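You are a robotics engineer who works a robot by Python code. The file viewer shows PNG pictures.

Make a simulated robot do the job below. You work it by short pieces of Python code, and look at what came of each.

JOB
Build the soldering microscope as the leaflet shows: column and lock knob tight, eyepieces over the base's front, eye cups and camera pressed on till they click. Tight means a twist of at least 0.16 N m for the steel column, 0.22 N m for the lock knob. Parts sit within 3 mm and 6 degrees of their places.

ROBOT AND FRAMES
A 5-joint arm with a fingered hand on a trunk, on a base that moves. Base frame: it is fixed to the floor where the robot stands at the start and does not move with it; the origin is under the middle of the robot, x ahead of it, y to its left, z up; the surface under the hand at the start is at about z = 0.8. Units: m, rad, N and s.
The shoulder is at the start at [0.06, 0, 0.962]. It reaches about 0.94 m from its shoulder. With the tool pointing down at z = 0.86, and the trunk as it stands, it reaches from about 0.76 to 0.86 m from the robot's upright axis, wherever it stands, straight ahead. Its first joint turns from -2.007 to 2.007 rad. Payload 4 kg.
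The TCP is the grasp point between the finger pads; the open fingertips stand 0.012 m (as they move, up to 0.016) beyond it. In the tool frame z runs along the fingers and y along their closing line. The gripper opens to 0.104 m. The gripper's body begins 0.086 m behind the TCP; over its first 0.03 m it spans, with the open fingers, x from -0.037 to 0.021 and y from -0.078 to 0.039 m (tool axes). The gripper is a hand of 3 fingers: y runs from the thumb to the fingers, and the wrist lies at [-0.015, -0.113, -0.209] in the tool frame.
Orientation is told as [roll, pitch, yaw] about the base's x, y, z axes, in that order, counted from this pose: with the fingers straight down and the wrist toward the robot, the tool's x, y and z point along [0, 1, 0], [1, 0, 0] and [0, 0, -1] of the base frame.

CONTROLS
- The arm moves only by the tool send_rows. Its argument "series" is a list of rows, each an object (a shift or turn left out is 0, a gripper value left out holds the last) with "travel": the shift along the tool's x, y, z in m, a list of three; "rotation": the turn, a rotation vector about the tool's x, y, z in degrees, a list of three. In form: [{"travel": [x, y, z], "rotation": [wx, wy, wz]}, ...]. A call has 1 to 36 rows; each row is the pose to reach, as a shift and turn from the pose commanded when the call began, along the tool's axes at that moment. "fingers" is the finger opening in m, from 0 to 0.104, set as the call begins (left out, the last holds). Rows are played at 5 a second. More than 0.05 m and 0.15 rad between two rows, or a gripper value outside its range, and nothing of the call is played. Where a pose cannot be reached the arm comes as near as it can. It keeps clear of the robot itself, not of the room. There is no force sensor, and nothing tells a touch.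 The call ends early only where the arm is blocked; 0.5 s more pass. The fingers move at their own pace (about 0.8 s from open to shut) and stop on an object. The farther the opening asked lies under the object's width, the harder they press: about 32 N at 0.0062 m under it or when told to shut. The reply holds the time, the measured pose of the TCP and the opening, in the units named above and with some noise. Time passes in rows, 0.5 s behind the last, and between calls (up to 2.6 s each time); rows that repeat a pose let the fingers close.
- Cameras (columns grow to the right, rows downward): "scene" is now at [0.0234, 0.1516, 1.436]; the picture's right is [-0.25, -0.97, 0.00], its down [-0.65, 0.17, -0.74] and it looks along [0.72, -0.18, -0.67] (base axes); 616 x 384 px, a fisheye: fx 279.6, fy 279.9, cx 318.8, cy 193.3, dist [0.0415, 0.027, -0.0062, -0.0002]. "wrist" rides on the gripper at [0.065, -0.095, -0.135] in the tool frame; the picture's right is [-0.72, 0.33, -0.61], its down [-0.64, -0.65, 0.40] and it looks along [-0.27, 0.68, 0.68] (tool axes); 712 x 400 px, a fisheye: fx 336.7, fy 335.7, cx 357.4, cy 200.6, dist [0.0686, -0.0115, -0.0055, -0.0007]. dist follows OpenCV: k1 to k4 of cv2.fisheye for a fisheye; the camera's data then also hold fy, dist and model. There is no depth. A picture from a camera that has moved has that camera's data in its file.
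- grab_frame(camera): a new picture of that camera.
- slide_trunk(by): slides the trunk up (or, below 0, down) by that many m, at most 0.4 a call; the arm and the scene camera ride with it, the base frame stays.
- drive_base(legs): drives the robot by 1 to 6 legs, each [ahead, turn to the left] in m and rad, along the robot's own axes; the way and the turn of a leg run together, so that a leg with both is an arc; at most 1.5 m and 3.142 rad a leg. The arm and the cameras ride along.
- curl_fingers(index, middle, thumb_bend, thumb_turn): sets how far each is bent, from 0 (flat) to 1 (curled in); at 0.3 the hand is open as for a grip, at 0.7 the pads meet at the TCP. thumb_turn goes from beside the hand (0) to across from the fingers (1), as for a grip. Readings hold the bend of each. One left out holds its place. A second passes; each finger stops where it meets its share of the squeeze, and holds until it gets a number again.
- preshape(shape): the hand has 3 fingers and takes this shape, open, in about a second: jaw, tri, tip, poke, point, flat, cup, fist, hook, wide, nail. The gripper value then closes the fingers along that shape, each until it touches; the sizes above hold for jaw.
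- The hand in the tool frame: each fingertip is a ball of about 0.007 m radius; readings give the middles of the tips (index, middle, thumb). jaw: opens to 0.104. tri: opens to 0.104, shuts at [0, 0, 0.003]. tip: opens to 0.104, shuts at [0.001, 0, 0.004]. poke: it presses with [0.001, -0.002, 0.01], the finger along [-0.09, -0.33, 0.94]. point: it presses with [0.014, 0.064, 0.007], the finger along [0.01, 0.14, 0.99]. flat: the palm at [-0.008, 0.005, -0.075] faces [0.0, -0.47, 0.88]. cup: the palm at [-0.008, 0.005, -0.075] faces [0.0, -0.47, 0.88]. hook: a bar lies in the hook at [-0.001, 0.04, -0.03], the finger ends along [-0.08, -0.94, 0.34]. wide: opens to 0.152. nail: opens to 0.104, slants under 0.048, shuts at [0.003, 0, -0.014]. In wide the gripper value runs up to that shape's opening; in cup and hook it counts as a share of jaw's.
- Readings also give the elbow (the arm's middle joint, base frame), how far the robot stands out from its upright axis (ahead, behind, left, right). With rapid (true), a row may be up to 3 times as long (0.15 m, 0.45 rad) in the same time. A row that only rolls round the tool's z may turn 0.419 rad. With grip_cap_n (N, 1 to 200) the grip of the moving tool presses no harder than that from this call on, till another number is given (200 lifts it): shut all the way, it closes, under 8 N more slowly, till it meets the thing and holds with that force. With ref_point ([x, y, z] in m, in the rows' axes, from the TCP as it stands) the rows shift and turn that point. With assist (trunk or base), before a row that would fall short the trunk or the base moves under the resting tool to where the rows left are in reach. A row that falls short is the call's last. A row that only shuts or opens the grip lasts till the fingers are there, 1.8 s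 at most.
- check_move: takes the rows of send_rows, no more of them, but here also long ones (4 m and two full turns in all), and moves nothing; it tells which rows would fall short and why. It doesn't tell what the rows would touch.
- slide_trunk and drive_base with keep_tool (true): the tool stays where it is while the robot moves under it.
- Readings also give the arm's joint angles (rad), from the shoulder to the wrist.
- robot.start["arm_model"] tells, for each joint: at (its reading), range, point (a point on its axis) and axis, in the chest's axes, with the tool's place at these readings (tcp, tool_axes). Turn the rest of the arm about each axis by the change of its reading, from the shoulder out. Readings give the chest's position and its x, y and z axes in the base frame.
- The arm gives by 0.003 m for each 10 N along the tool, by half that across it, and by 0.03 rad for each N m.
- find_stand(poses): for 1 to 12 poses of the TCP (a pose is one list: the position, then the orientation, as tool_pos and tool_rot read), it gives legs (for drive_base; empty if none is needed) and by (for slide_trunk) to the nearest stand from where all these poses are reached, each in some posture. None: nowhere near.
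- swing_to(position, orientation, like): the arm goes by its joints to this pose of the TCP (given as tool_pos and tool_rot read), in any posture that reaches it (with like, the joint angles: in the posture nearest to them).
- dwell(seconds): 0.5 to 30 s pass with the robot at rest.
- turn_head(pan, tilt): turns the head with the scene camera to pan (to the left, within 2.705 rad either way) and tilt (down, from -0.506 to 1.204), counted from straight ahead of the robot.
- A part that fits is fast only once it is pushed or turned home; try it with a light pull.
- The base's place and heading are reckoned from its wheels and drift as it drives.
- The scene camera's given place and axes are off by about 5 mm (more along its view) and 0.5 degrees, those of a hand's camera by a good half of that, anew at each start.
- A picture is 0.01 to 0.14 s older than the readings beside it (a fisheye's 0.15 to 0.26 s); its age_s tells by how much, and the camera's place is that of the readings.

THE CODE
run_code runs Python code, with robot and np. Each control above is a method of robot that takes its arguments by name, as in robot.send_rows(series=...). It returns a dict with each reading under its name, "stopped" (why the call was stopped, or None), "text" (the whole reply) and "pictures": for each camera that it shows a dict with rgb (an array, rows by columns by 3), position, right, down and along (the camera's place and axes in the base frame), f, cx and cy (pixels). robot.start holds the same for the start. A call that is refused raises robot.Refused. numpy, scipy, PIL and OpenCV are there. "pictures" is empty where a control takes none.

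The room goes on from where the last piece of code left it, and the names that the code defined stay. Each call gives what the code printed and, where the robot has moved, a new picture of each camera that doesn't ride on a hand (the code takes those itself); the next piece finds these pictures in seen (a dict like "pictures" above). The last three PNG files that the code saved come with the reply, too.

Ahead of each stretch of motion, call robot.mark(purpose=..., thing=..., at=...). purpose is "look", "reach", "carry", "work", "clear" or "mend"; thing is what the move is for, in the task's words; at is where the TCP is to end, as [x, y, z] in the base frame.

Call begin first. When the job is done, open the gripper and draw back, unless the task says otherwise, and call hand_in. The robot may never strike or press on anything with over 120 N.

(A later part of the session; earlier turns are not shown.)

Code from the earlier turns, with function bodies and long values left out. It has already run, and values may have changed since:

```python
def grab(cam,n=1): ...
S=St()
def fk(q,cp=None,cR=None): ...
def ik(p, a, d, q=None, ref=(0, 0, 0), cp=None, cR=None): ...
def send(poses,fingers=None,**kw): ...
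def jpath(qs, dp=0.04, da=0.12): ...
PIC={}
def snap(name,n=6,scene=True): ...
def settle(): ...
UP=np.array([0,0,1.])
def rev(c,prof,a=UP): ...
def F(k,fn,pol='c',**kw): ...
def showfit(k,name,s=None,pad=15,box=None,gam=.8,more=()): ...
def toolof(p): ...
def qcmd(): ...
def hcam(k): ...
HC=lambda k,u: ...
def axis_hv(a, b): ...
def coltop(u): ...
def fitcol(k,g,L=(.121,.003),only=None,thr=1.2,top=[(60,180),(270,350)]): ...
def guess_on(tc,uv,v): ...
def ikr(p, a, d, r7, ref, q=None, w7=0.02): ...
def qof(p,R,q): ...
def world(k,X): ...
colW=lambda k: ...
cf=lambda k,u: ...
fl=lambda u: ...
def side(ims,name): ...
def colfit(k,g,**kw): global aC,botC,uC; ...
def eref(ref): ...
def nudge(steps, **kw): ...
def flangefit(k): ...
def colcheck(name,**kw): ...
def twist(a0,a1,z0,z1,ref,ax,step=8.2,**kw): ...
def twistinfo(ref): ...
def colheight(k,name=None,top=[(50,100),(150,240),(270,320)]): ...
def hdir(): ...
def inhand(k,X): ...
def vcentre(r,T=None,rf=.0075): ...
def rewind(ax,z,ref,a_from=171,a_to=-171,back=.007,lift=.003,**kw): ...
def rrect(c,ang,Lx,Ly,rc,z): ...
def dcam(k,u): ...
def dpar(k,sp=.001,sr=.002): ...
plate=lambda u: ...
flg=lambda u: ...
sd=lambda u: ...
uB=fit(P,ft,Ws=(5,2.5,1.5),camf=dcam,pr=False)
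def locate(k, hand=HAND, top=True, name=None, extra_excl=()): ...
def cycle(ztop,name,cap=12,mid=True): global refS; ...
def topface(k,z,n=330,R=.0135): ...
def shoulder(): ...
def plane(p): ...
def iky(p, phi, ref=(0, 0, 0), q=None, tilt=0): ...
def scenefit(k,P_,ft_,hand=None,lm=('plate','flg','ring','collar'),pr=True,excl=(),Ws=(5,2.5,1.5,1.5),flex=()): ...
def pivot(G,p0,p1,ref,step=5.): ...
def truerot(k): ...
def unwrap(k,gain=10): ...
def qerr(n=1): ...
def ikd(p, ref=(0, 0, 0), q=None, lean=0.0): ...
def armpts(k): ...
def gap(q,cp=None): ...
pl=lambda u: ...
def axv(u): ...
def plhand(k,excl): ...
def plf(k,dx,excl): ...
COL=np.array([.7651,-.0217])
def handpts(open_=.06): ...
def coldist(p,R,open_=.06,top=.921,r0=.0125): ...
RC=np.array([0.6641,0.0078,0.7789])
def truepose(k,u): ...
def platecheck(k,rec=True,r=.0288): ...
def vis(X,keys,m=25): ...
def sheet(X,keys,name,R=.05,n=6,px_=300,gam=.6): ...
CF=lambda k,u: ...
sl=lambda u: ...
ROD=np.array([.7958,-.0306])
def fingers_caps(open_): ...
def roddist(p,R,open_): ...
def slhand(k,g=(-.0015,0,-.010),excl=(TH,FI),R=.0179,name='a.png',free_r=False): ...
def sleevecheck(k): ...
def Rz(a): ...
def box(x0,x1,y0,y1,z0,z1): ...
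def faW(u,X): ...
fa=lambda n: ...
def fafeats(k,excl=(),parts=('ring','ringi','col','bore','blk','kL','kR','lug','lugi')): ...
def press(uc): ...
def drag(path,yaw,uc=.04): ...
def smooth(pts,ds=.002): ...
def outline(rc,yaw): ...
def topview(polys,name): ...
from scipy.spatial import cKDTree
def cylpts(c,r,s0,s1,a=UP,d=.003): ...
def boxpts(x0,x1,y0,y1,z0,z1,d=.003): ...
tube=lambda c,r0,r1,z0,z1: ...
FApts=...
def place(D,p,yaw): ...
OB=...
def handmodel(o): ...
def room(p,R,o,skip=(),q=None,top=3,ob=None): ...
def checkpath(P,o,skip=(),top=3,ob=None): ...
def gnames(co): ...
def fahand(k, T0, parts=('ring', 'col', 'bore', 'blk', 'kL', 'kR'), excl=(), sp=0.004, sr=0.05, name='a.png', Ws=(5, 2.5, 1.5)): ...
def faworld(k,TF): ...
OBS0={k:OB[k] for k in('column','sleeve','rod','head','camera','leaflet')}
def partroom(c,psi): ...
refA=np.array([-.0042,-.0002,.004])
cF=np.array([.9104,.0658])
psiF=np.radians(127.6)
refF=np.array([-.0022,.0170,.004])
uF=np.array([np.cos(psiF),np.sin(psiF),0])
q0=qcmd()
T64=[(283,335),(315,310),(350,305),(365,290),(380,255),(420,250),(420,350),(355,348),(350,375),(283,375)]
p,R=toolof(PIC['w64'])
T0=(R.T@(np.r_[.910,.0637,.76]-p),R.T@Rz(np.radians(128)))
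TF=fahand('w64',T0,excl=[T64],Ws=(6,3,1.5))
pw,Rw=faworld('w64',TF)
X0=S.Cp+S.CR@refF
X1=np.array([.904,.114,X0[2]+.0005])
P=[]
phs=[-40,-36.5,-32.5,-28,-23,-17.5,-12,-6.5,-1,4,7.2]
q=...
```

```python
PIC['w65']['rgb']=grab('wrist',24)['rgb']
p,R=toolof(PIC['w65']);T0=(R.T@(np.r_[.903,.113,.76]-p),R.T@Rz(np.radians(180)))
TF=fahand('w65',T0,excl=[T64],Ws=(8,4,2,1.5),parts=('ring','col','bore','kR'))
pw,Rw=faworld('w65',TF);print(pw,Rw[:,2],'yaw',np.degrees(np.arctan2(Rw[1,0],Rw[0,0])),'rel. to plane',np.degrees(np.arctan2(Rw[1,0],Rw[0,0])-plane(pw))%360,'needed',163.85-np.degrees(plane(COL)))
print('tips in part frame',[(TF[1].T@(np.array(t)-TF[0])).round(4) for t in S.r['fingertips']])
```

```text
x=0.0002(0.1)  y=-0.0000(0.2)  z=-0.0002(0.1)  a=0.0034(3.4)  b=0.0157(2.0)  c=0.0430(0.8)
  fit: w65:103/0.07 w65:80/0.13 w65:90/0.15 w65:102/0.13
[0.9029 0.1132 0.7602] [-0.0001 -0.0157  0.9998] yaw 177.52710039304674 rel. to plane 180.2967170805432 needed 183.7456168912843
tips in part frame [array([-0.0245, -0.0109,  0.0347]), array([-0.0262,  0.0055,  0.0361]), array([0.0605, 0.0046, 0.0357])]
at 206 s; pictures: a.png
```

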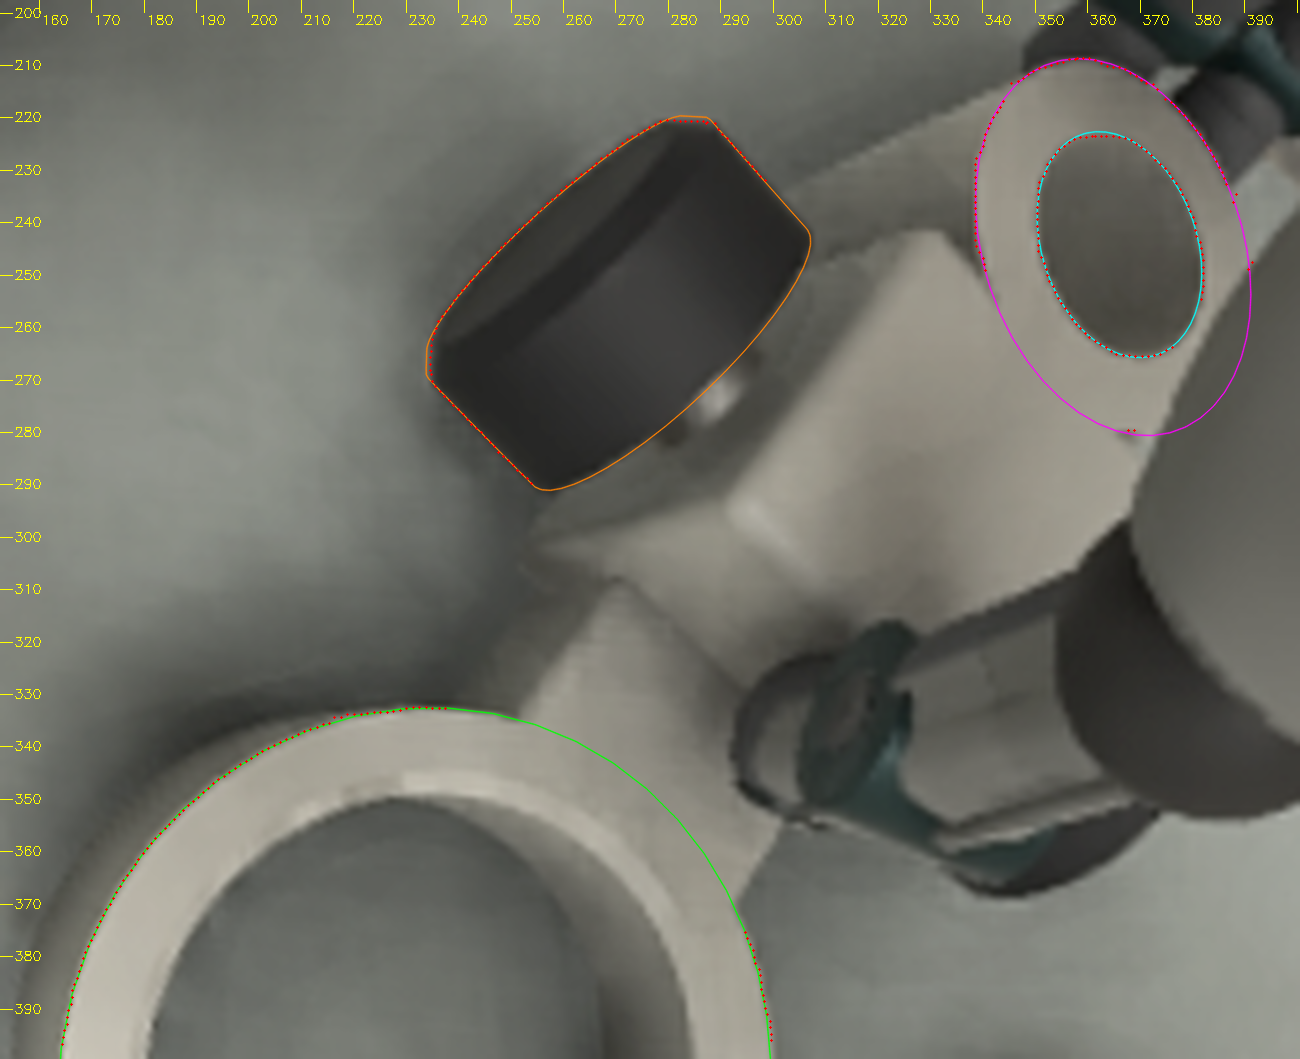

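```python
X0=S.Cp+S.CR@refF;q=qcmd()
q=iky(X0+[0,-.001,0],np.radians(10.8),refF,q);send([fk(q)])
P=[fk(q)]
for d_ in([0,-.001,.002],[0,-.002,.009],[-.001,-.004,.02],[-.003,-.008,.035]):
    q=iky(X0+d_,np.radians(10.8),refF,q);P.append(fk(q))
send(P,fingers=0,grip_cap_n=24);settle();snap('66',8);twistinfo(refF)
TF=fahand('w66',TF,excl=[T64],Ws=(8,4,2,1.5),parts=('ring','col','bore','kR'))
pw,Rw=faworld('w66',TF);print(pw,Rw[:,2],'rel. to plane',np.degrees(np.arctan2(Rw[1,0],Rw[0,0])-plane(pw))%360)
print('tips in part frame',[(TF[1].T@(np.array(t)-TF[0])).round(4) for t in S.r['fingertips']])
```

```text
t 206.6 stop None pos [0.8855, 0.1123, 0.7991] rpy [-0.15, 0.002, 0.137] open 0.0709 bend [0.43, 0.43, 0.43, 0.99] q [0.07, 1.08, 0.0, 1.756, 0.0, -0.354, -0.246] chest [0.2536, 0.1409, 1.2085] xyh [0.2531, 0.1411, 0.014]
  err mm [-1.3 -1.1  1. ] deg [ 0.15  0.14 -0.16]
t 208.7 stop None pos [0.882, 0.107, 0.8351] rpy [-0.152, -0.002, 0.125] open 0.0673 bend [0.43, 0.43, 0.46, 0.99] q [0.084, 0.981, 0.0, 1.827, 0.0, -0.332, -0.25] chest [0.2539, 0.1408, 1.2085] xyh [0.2531, 0.1411, 0.014]
  err mm [-1.8  0.4  2. ] deg [ 0.07 -0.11 -0.16]
ref [0.8991 0.1055 0.8315] err mm [-1.9 -0.5  2. ] rot err mrad [ 1.  -1.8  0.4] dq7 0.0007
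t 209.2 bend [0.43, 0.43, 0.46, 0.99] open 0.0673 tips [[0.0066, 0.0419, 0.0034], [-0.0101, 0.0425, 0.0041], [0.0011, -0.0416, 0.0029]] h [ 0.0314  0.0315 -0.035 ] v [ 0.0279  0.0289 -0.0227]
x=0.0006(0.1)  y=0.0005(0.2)  z=0.0004(0.1)  a=-0.0043(3.3)  b=-0.0043(2.0)  c=-0.0105(0.7)
  fit: w66:103/0.07 w66:89/0.18 w66:98/0.14 w66:98/0.12
[0.9004 0.1049 0.7961] [-0.0117  0.0391  0.9992] rel. to plane 185.0179121758279
tips in part frame [array([-0.023 , -0.0105,  0.035 ]), array([-0.0254,  0.006 ,  0.0361]), array([0.0594, 0.0035, 0.0365])]
at 209 s; pictures: scene, w.png, a.png
```

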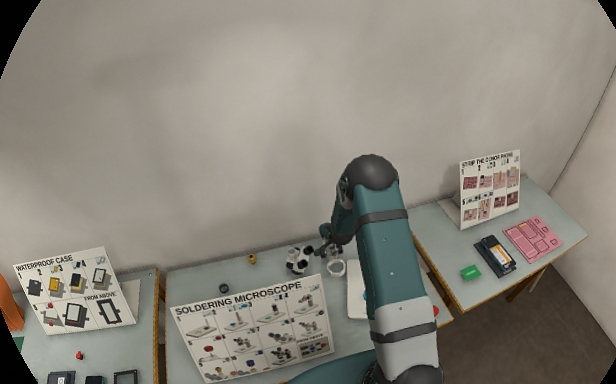

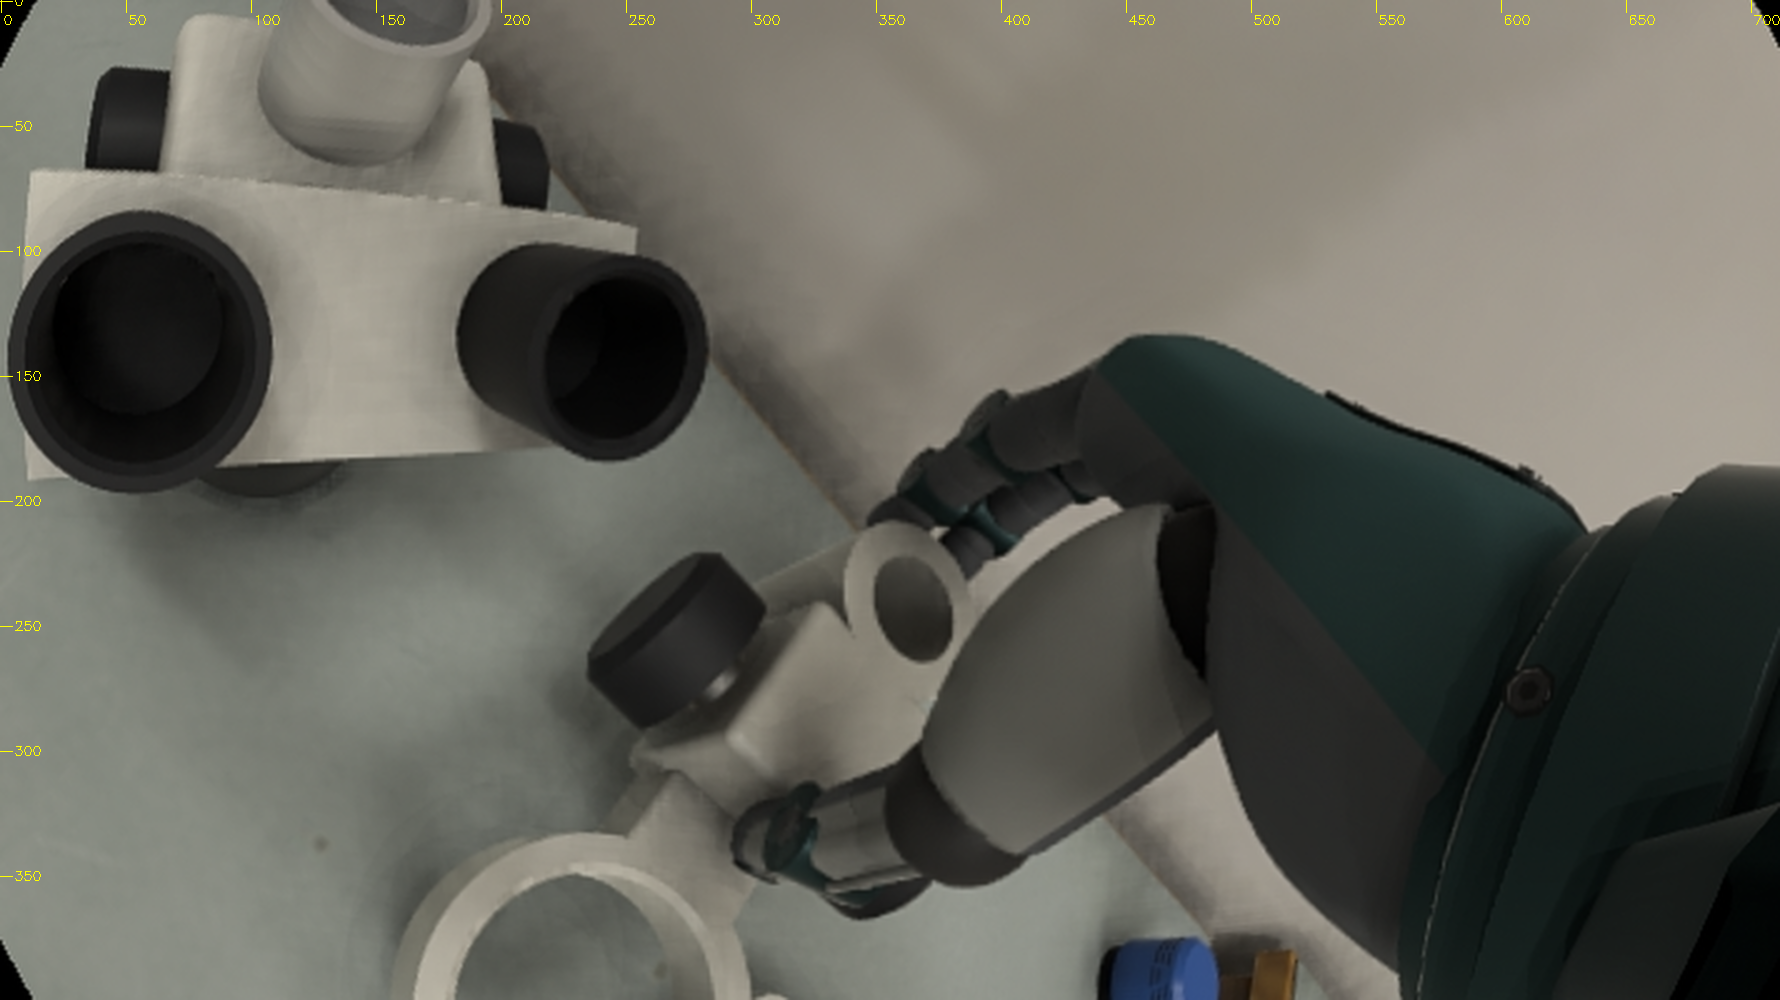

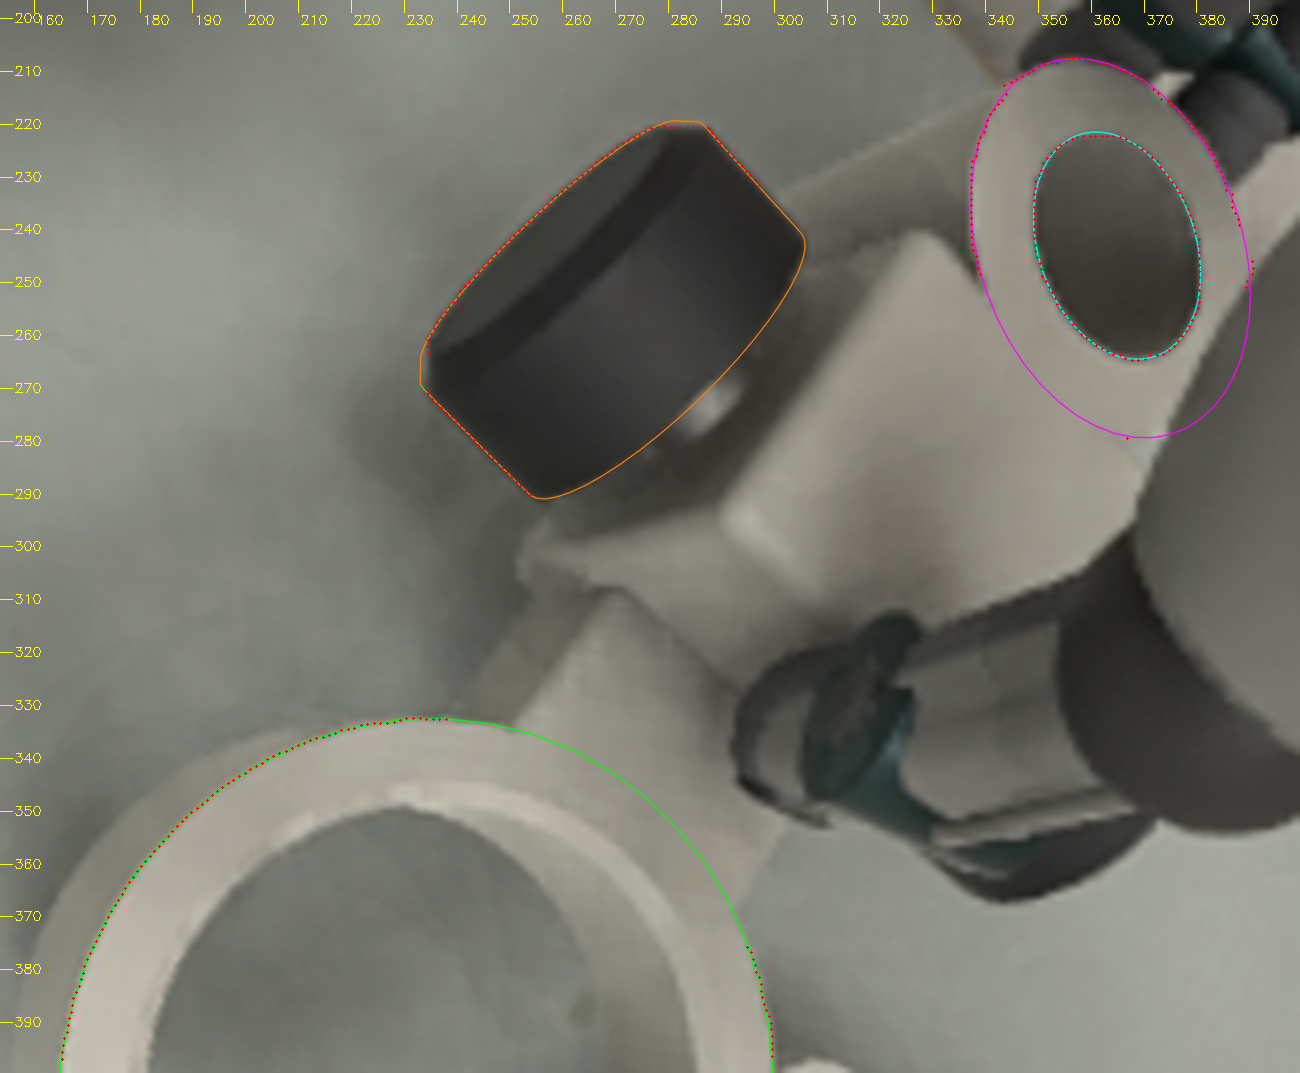

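```python
def ika(p,a,ref,q=None,d=UP):
    q_,e_=ik(np.array(p,float),a,d,qcmd() if q is None else q,ref)
    if e_>3e-4: print('ika short',e_)
    return q_
refK=TF[0].copy();aK=TF[1][:,2].copy();q0=qcmd();e=np.array([-.0022,.0003,.001])
W=[q0,ika([.895,.098,.85],aK,refK),ika([.865,.07,.92],aK,refK),ika([.81,.015,.946],aK,refK),ika([.772,-.017,.942],aK,refK),ika(np.r_[COL,.927]-e,aK,refK)]
P=jpath(W,dp=.032);TC_=cKDTree(np.vstack([OB['column'],OB['rod'],OB['head']]));FX=np.vstack(list(FApts.values()))[::3]
for p,R in P: print((p+R@refK).round(3),'part %.1f'%(1e3*TC_.query(p+(TF[0]+FX@TF[1].T)@R.T)[0].min()),room(p,R,.074,(),None,2,OBS0))
p,R=P[-1];Rw=R@TF[1];print(np.degrees(np.arctan2(Rw[1,0],Rw[0,0])))
send(P);settle();snap('67',12);twistinfo(refK)
```

```text
[0.901 0.105 0.808] part 17.6 wall-middle 30.3 | head-thumb 40.9
[0.898 0.101 0.837] part 19.7 wall-middle 34.1 | head-thumb 54.6
[0.891 0.094 0.864] part 25.3 wall-index 40.4 | head-thumb 65.2
[0.882 0.086 0.89 ] part 35.7 wall-index 49.9 | head-thumb 82.1
[0.87  0.075 0.914] part 56.1 wall-index 63.0 | column-thumb 95.9
[0.854 0.058 0.931] part 54.1 wall-index 80.0 | column-thumb 87.1
[0.836 0.038 0.942] part 40.0 column-thumb 76.1 | wall-index 99.4
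[0.814 0.018 0.946] part 30.9 column-thumb 68.8 | rod-middle 107.9
[0.79  0.001 0.944] part 23.4 column-thumb 67.0 | rod-middle 94.8
[ 0.771 -0.019  0.94 ] part 18.7 column-index 53.6 | rod-index 87.5
[ 0.767 -0.022  0.926] part 5.0 column-index 39.6 | rod-index 73.5
161.63353168799048
t 211.9 stop None pos [0.749, -0.0167, 0.9648] rpy [-0.111, 0.004, -0.221] open 0.0673 bend [0.43, 0.43, 0.46, 0.99] q [0.379, 0.478, 0.0, 2.299, 0.0, -0.286, -0.185] chest [0.2538, 0.1407, 1.2085] xyh [0.2531, 0.1411, 0.014]
  err mm [-1.2 -0.4 -0.5] deg [ 0.04 -0.05 -0.22]
ref [ 0.7652 -0.0238  0.9264] err mm [-2.1 -1.8  0.4] rot err mrad [ 0.4  1.5 -1.2] dq7 0.0005
t 212.4 bend [0.43, 0.43, 0.46, 0.99] open 0.0673 tips [[0.0066, 0.0419, 0.0034], [-0.0092, 0.0418, 0.0037], [0.0014, -0.0409, 0.0036]] h [ 0.0314  0.0312 -0.0348] v [ 0.0279  0.0281 -0.0217]
at 212 s; pictures: scene, w.png
```

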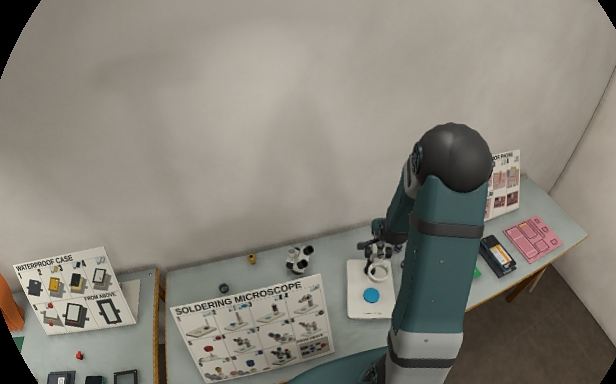

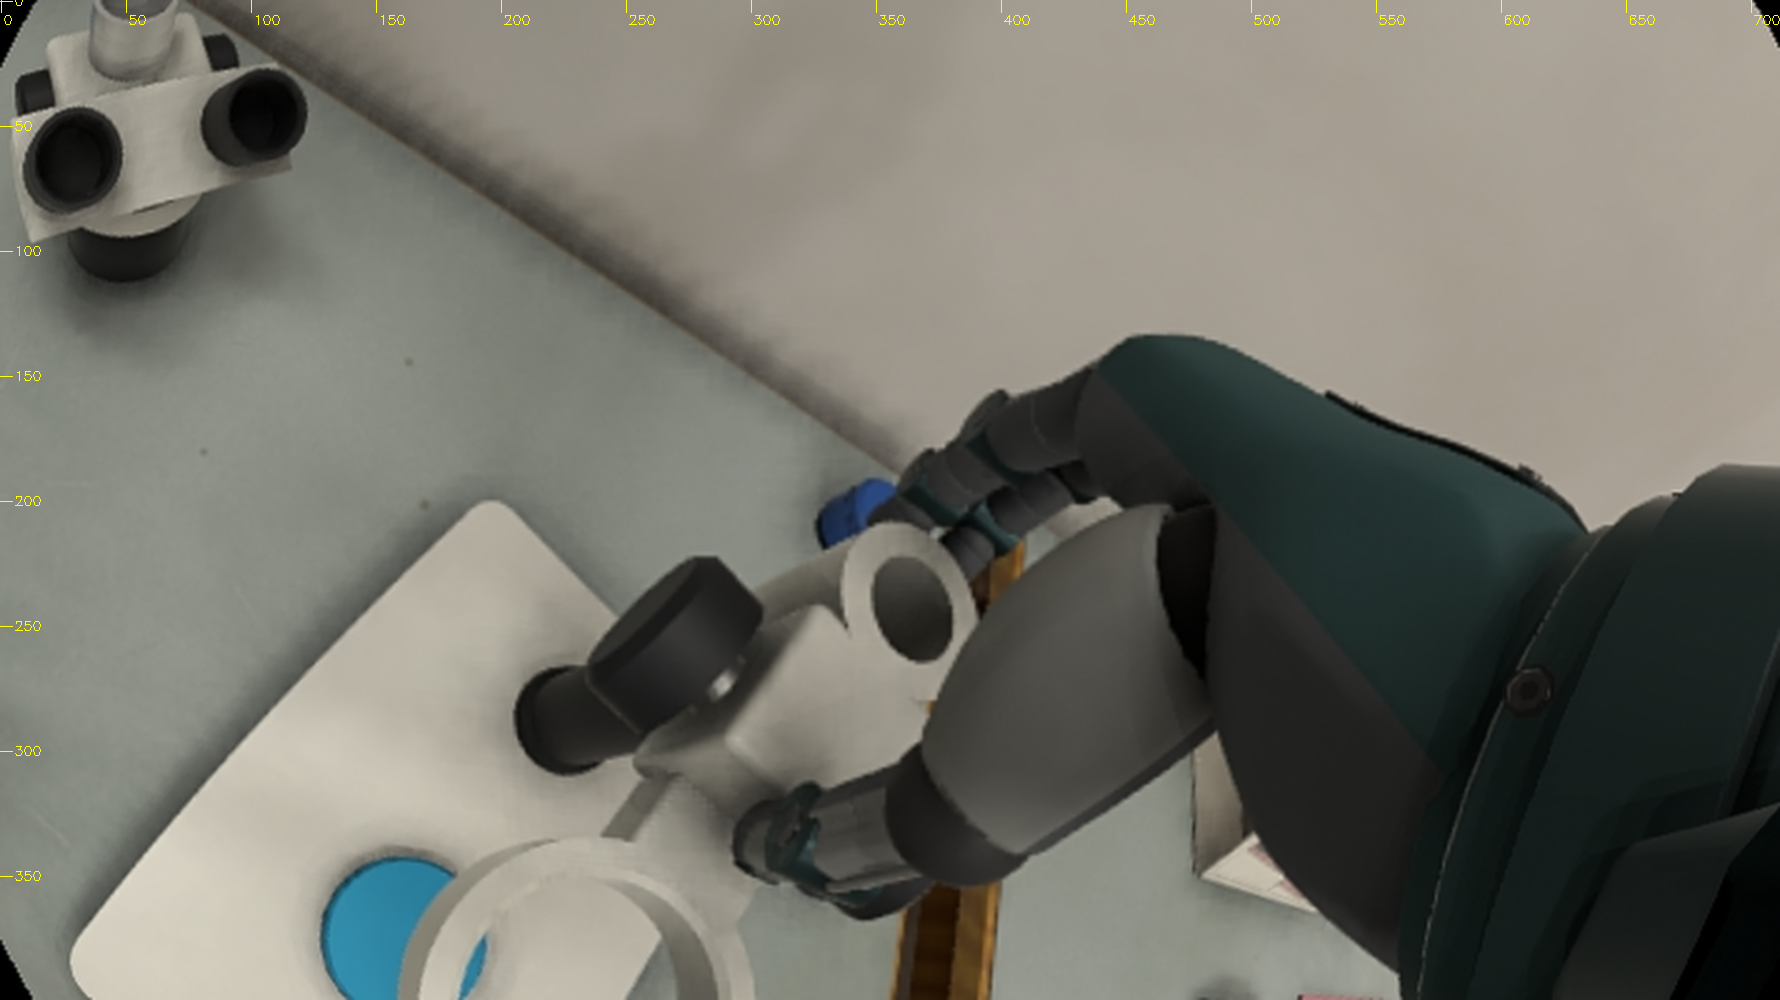

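```python
H67=[(232,262),(280,218),(325,200),(360,180),(440,128),(712,128),(712,400),(155,400),(165,360),(190,338),(238,328),(252,300),(245,290)]
def armcheck(k,hand=H67):
    global TF
    ft=[F(k,lambda u:rev([RC[0],RC[1],0],[(u.zb,.0288),(.7851,.0288)]),[-1,.2,.6],excl=[hand])]
    u=scenefit(k,{},ft,hand=hand,lm=('plate','flg'));showfit(k,'b.png');p,R=truepose(k,u)
    TF=fahand(k,TF,excl=[T64],Ws=(4,2,1.5),parts=('ring','col','bore','kR'))
    pw,Rw=p+R@TF[0],R@TF[1];print('collar foot off axis mm',((pw[:2]-[uB.x,uB.y])*1000).round(2),'z %.4f'%pw[2],'up',Rw[:,2].round(4),'yaw %.2f'%(np.degrees(np.arctan2(Rw[1,0],Rw[0,0]))%360),'lug-rod',(((pw+Rw@[-.0319,0,0])[:2]-ROD)*1000).round(2));return pw,Rw
pw,Rw=armcheck('w67')
```

```text
w67x=0.0004(0.5)  w67y=0.0003(0.5)  w67z=-0.0002(0.3)  w67a=-0.0003(1.6)  w67b=-0.0010(1.4)  w67c=-0.0006(0.5)
  fit: w67:277/0.04 w67:76/0.13 w67:71/0.16
x=-0.0009(0.1)  y=0.0001(0.2)  z=0.0002(0.1)  a=-0.0060(3.3)  b=-0.0231(2.1)  c=-0.0077(0.8)
  fit: w67:99/0.07 w67:95/0.23 w67:99/0.12 w67:79/0.21
collar foot off axis mm [ 0.64 -3.05] z 0.9263 up [0.0004 0.0235 0.9997] yaw 162.02 lug-rod [ 0.15 -3.85]
at 212 s; pictures: b.png, a.png
```

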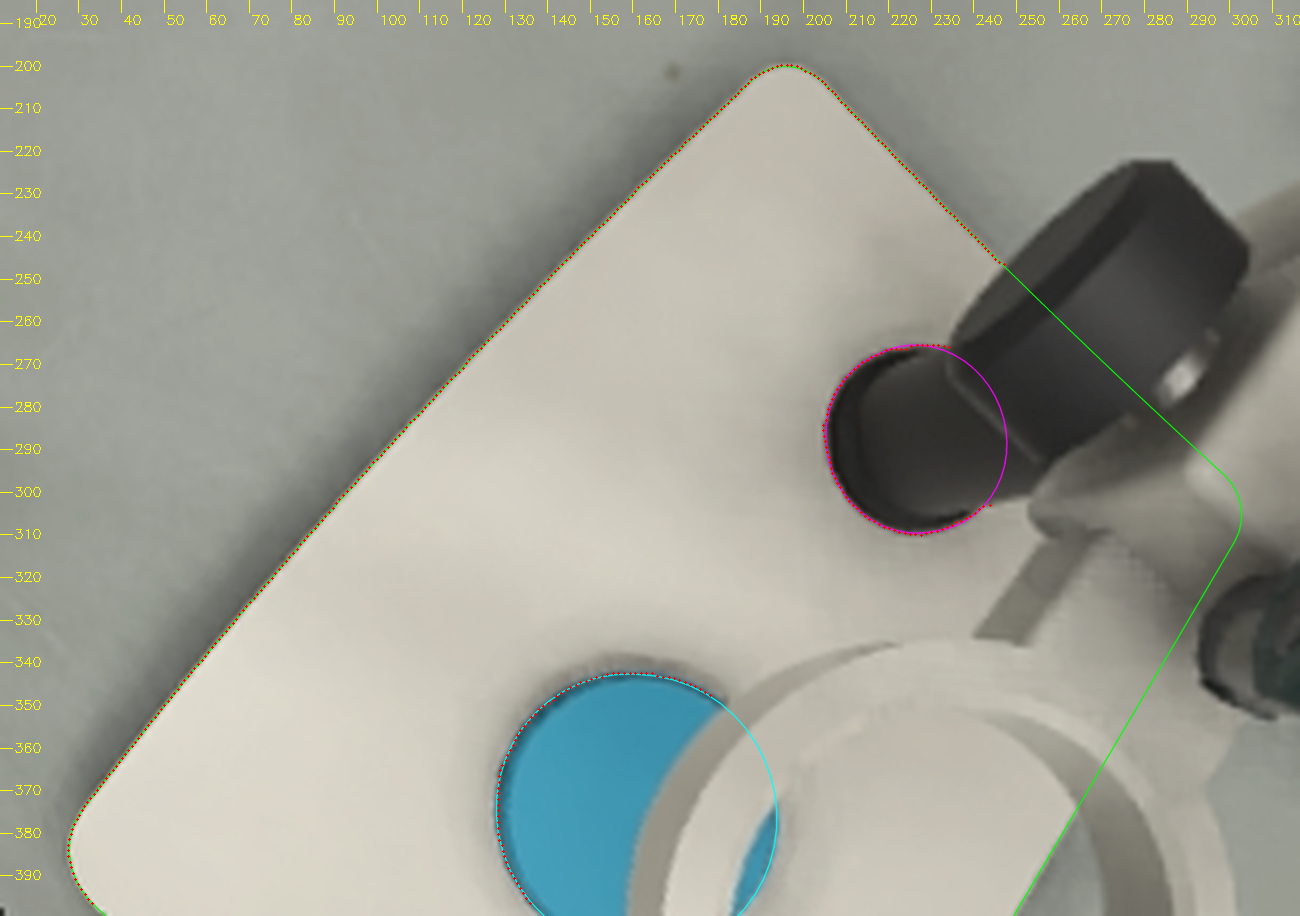

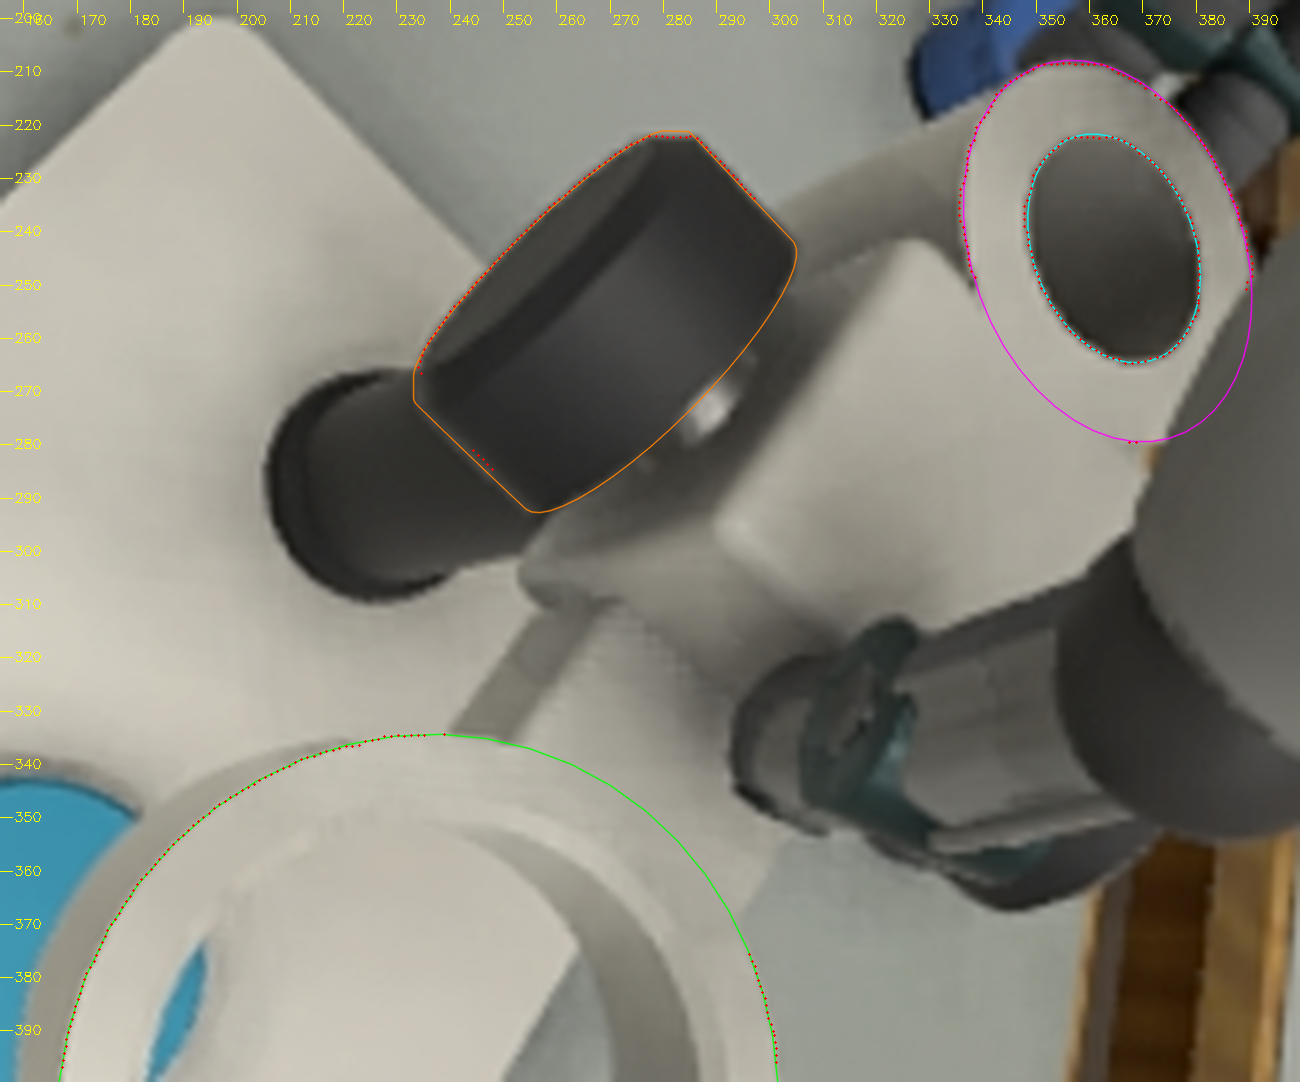

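```python
refK=TF[0].copy();aK=TF[1][:,2].copy();X0=S.Cp+S.CR@refK
P=[fk(ika(X0+[-.0007,.002,dz],aK,refK)) for dz in(-.005,-.013,-.018)]
send(P);settle();snap('68',12,False);pw,Rw=armcheck('w68')
```

```text
t 213.2 stop None pos [0.7467, -0.0151, 0.9482] rpy [-0.091, 0.014, -0.245] open 0.0673 bend [0.43, 0.43, 0.46, 0.99] q [0.379, 0.525, 0.0, 2.292, 0.0, -0.312, -0.15] chest [0.2539, 0.1407, 1.2085] xyh [0.2531, 0.1411, 0.014]
  err mm [-3.  -0.4  0.8] deg [-0.06  0.26  0.07]
w68x=0.0001(0.5)  w68y=0.0004(0.5)  w68z=-0.0008(0.3)  w68a=0.0003(1.6)  w68b=0.0004(1.5)  w68c=-0.0002(0.5)
  fit: w68:277/0.04 w68:58/0.09 w68:60/0.15
x=-0.0001(0.1)  y=-0.0000(0.2)  z=-0.0000(0.1)  a=0.0001(3.4)  b=-0.0035(2.1)  c=-0.0004(0.8)
  fit: w68:94/0.10 w68:95/0.27 w68:99/0.14 w68:75/0.17
collar foot off axis mm [-1.14 -0.19] z 0.9097 up [0.0066 0.0034 1.    ] yaw 160.51 lug-rod [-1.89 -1.8 ]
at 214 s; pictures: scene, w.png, b.png, a.png
```

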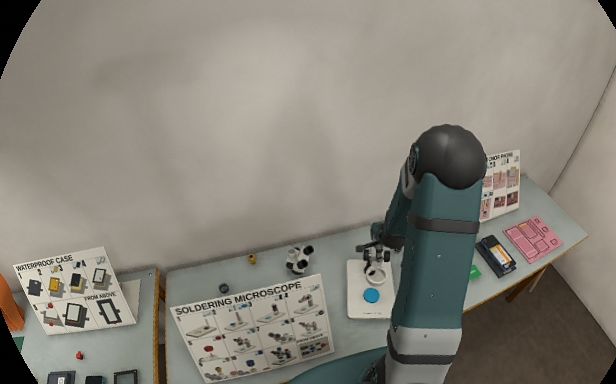

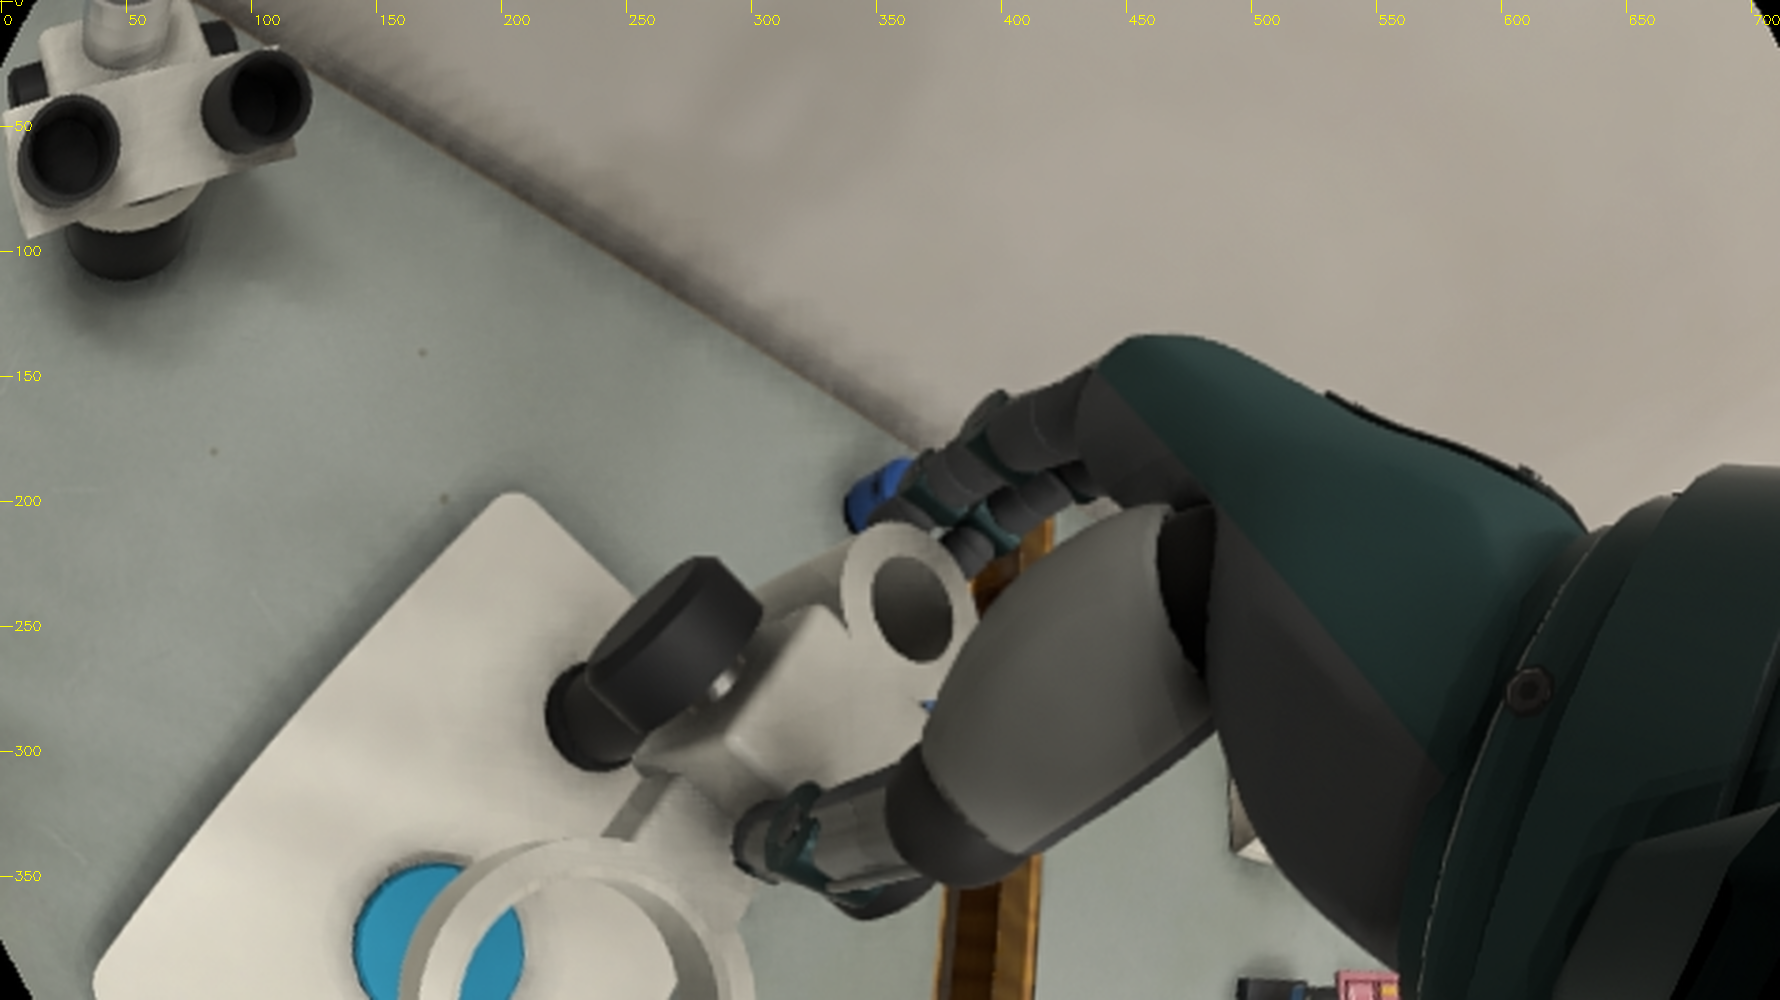

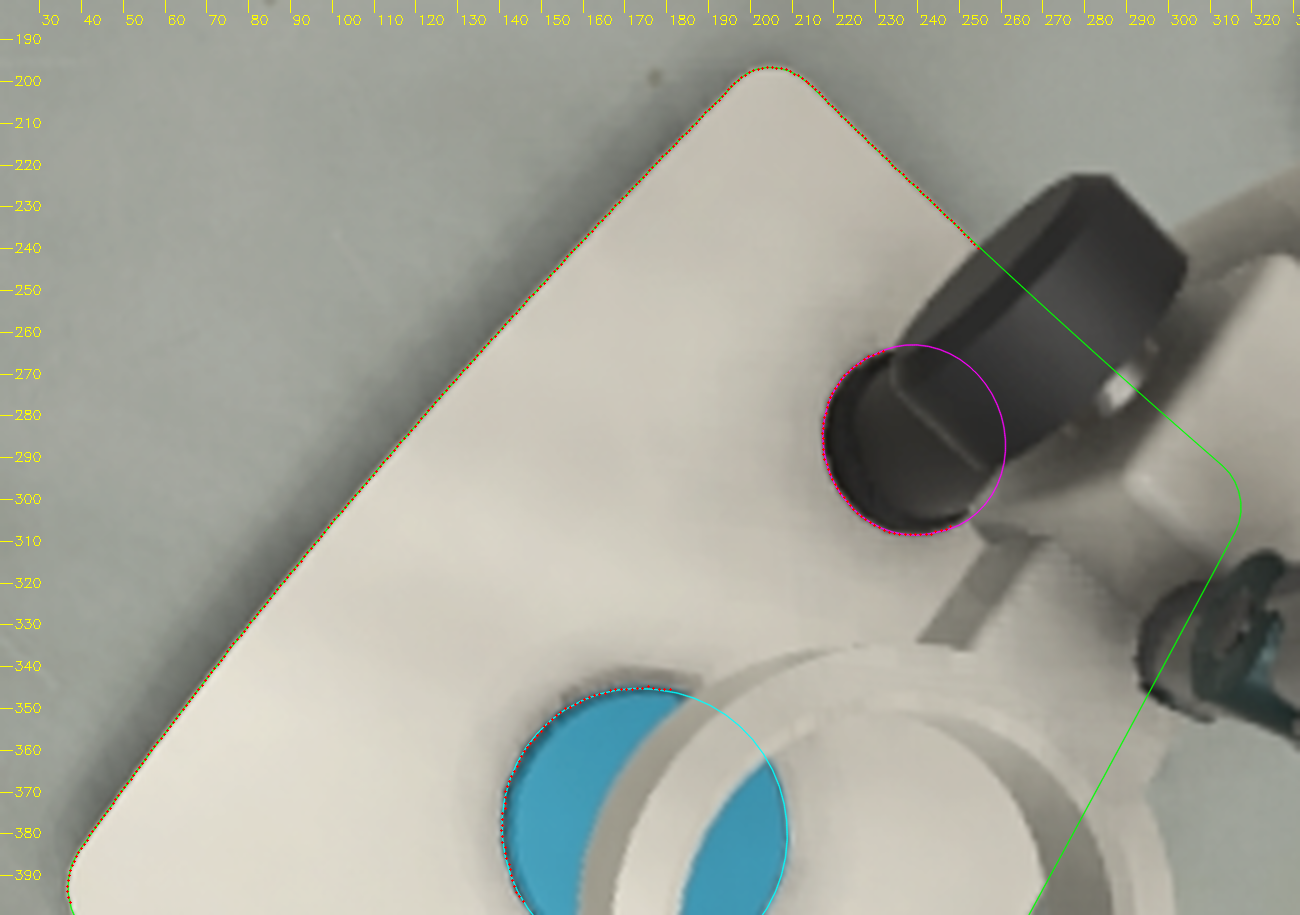

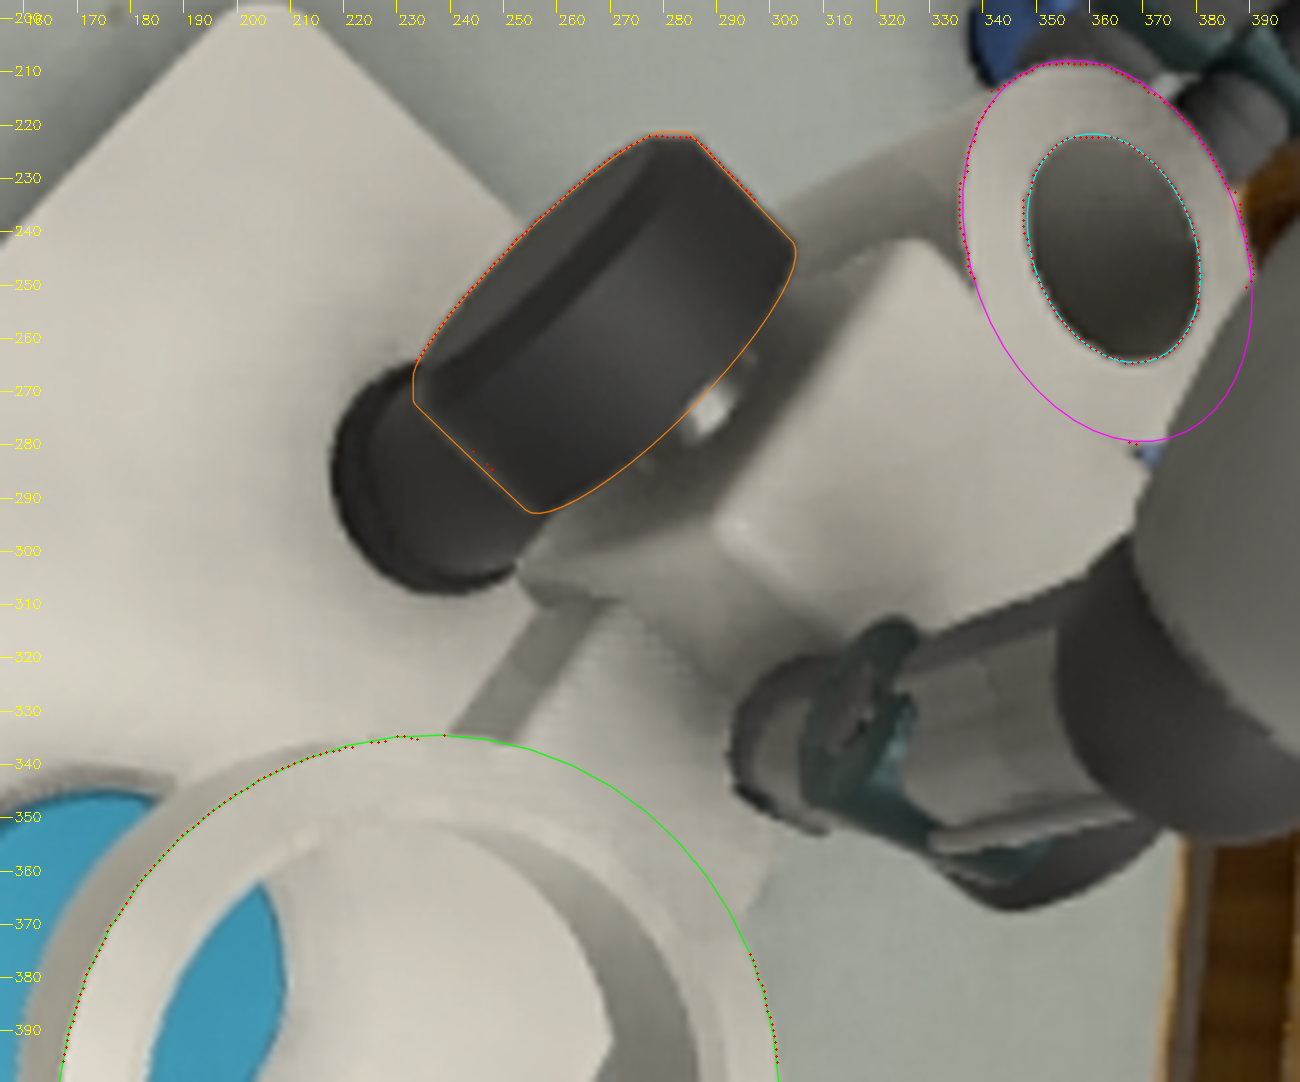

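```python
nudge([[.0007,0,-.003],[.0008,0,-.008],[.0008,0,-.014],[.0008,0,-.020],[.0008,0,-.025]],ref=refK);twistinfo(refK)
def turn_about(ref,dphi,dz=0.,n=1,d=(0,0,0)):
    # keep the closing line's slope, change its heading
    X=S.Cp+S.CR@ref;y=S.CR[:,1];q=qcmd();out=[]
    for s_ in np.arange(1,n+1)/n:
        q,e_=ik(X+(np.array([0,0,dz])+d)*s_,[0,1,0],Rz(np.radians(dphi*s_))@y,q,ref);out.append(fk(q))
    return out
e_=eref(refK)
if e_[2]<.003:
    refKg=TF[0]+TF[1]@[0,0,.0358]
    send(turn_about(refKg,3.4,0,2),grip_cap_n=14)
settle();snap('69',12,False);pw,Rw=armcheck('w69')
```

```text
t 215.1 stop None pos [0.7496, -0.0157, 0.9234] rpy [-0.091, 0.014, -0.245] open 0.0672 bend [0.43, 0.43, 0.46, 0.99] q [0.377, 0.606, 0.0, 2.274, 0.0, -0.375, -0.15] chest [0.2538, 0.1408, 1.2085] xyh [0.2531, 0.1411, 0.014]
  err mm [-0.9 -1.   1. ] deg [-0.06  0.26  0.04]
ref [ 0.7645 -0.02    0.883 ] err mm [-2.7  0.9  0.1] rot err mrad [ 3.5  4.6 -0.2] dq7 -0.0009
t 215.1 bend [0.43, 0.43, 0.46, 0.99] open 0.0672 tips [[0.0066, 0.0419, 0.0034], [-0.0104, 0.0414, 0.0036], [0.0011, -0.0417, 0.0028]] h [ 0.0314  0.0309 -0.035 ] v [ 0.0279  0.0278 -0.0229]
t 215.9 stop None pos [0.7496, -0.0162, 0.9234] rpy [-0.128, 0.013, -0.19] open 0.0681 bend [0.43, 0.43, 0.46, 0.99] q [0.372, 0.606, 0.0, 2.278, 0.0, -0.387, -0.213] chest [0.2538, 0.1409, 1.2085] xyh [0.2531, 0.1411, 0.014]
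  err mm [-0.6 -0.6  1.1] deg [ 0.24  0.14 -0.21]
w69x=0.0002(0.4)  w69y=0.0006(0.5)  w69z=-0.0007(0.2)  w69a=0.0003(1.7)  w69b=-0.0001(1.3)  w69c=-0.0015(0.4)
  fit: w69:310/0.05 w69:54/0.12 w69:71/0.14
x=0.0014(0.1)  y=-0.0007(0.2)  z=0.0003(0.1)  a=0.0013(3.5)  b=0.0539(2.1)  c=0.0035(0.9)
  fit: w69:99/0.08 w69:84/0.16 w69:91/0.12 w69:74/0.16
collar foot off axis mm [-0.46  0.86] z 0.8837 up [ 0.0014 -0.0108  0.9999] yaw 163.45 lug-rod [-0.71  0.82]
at 216 s; pictures: scene, w.png, b.png, a.png
```

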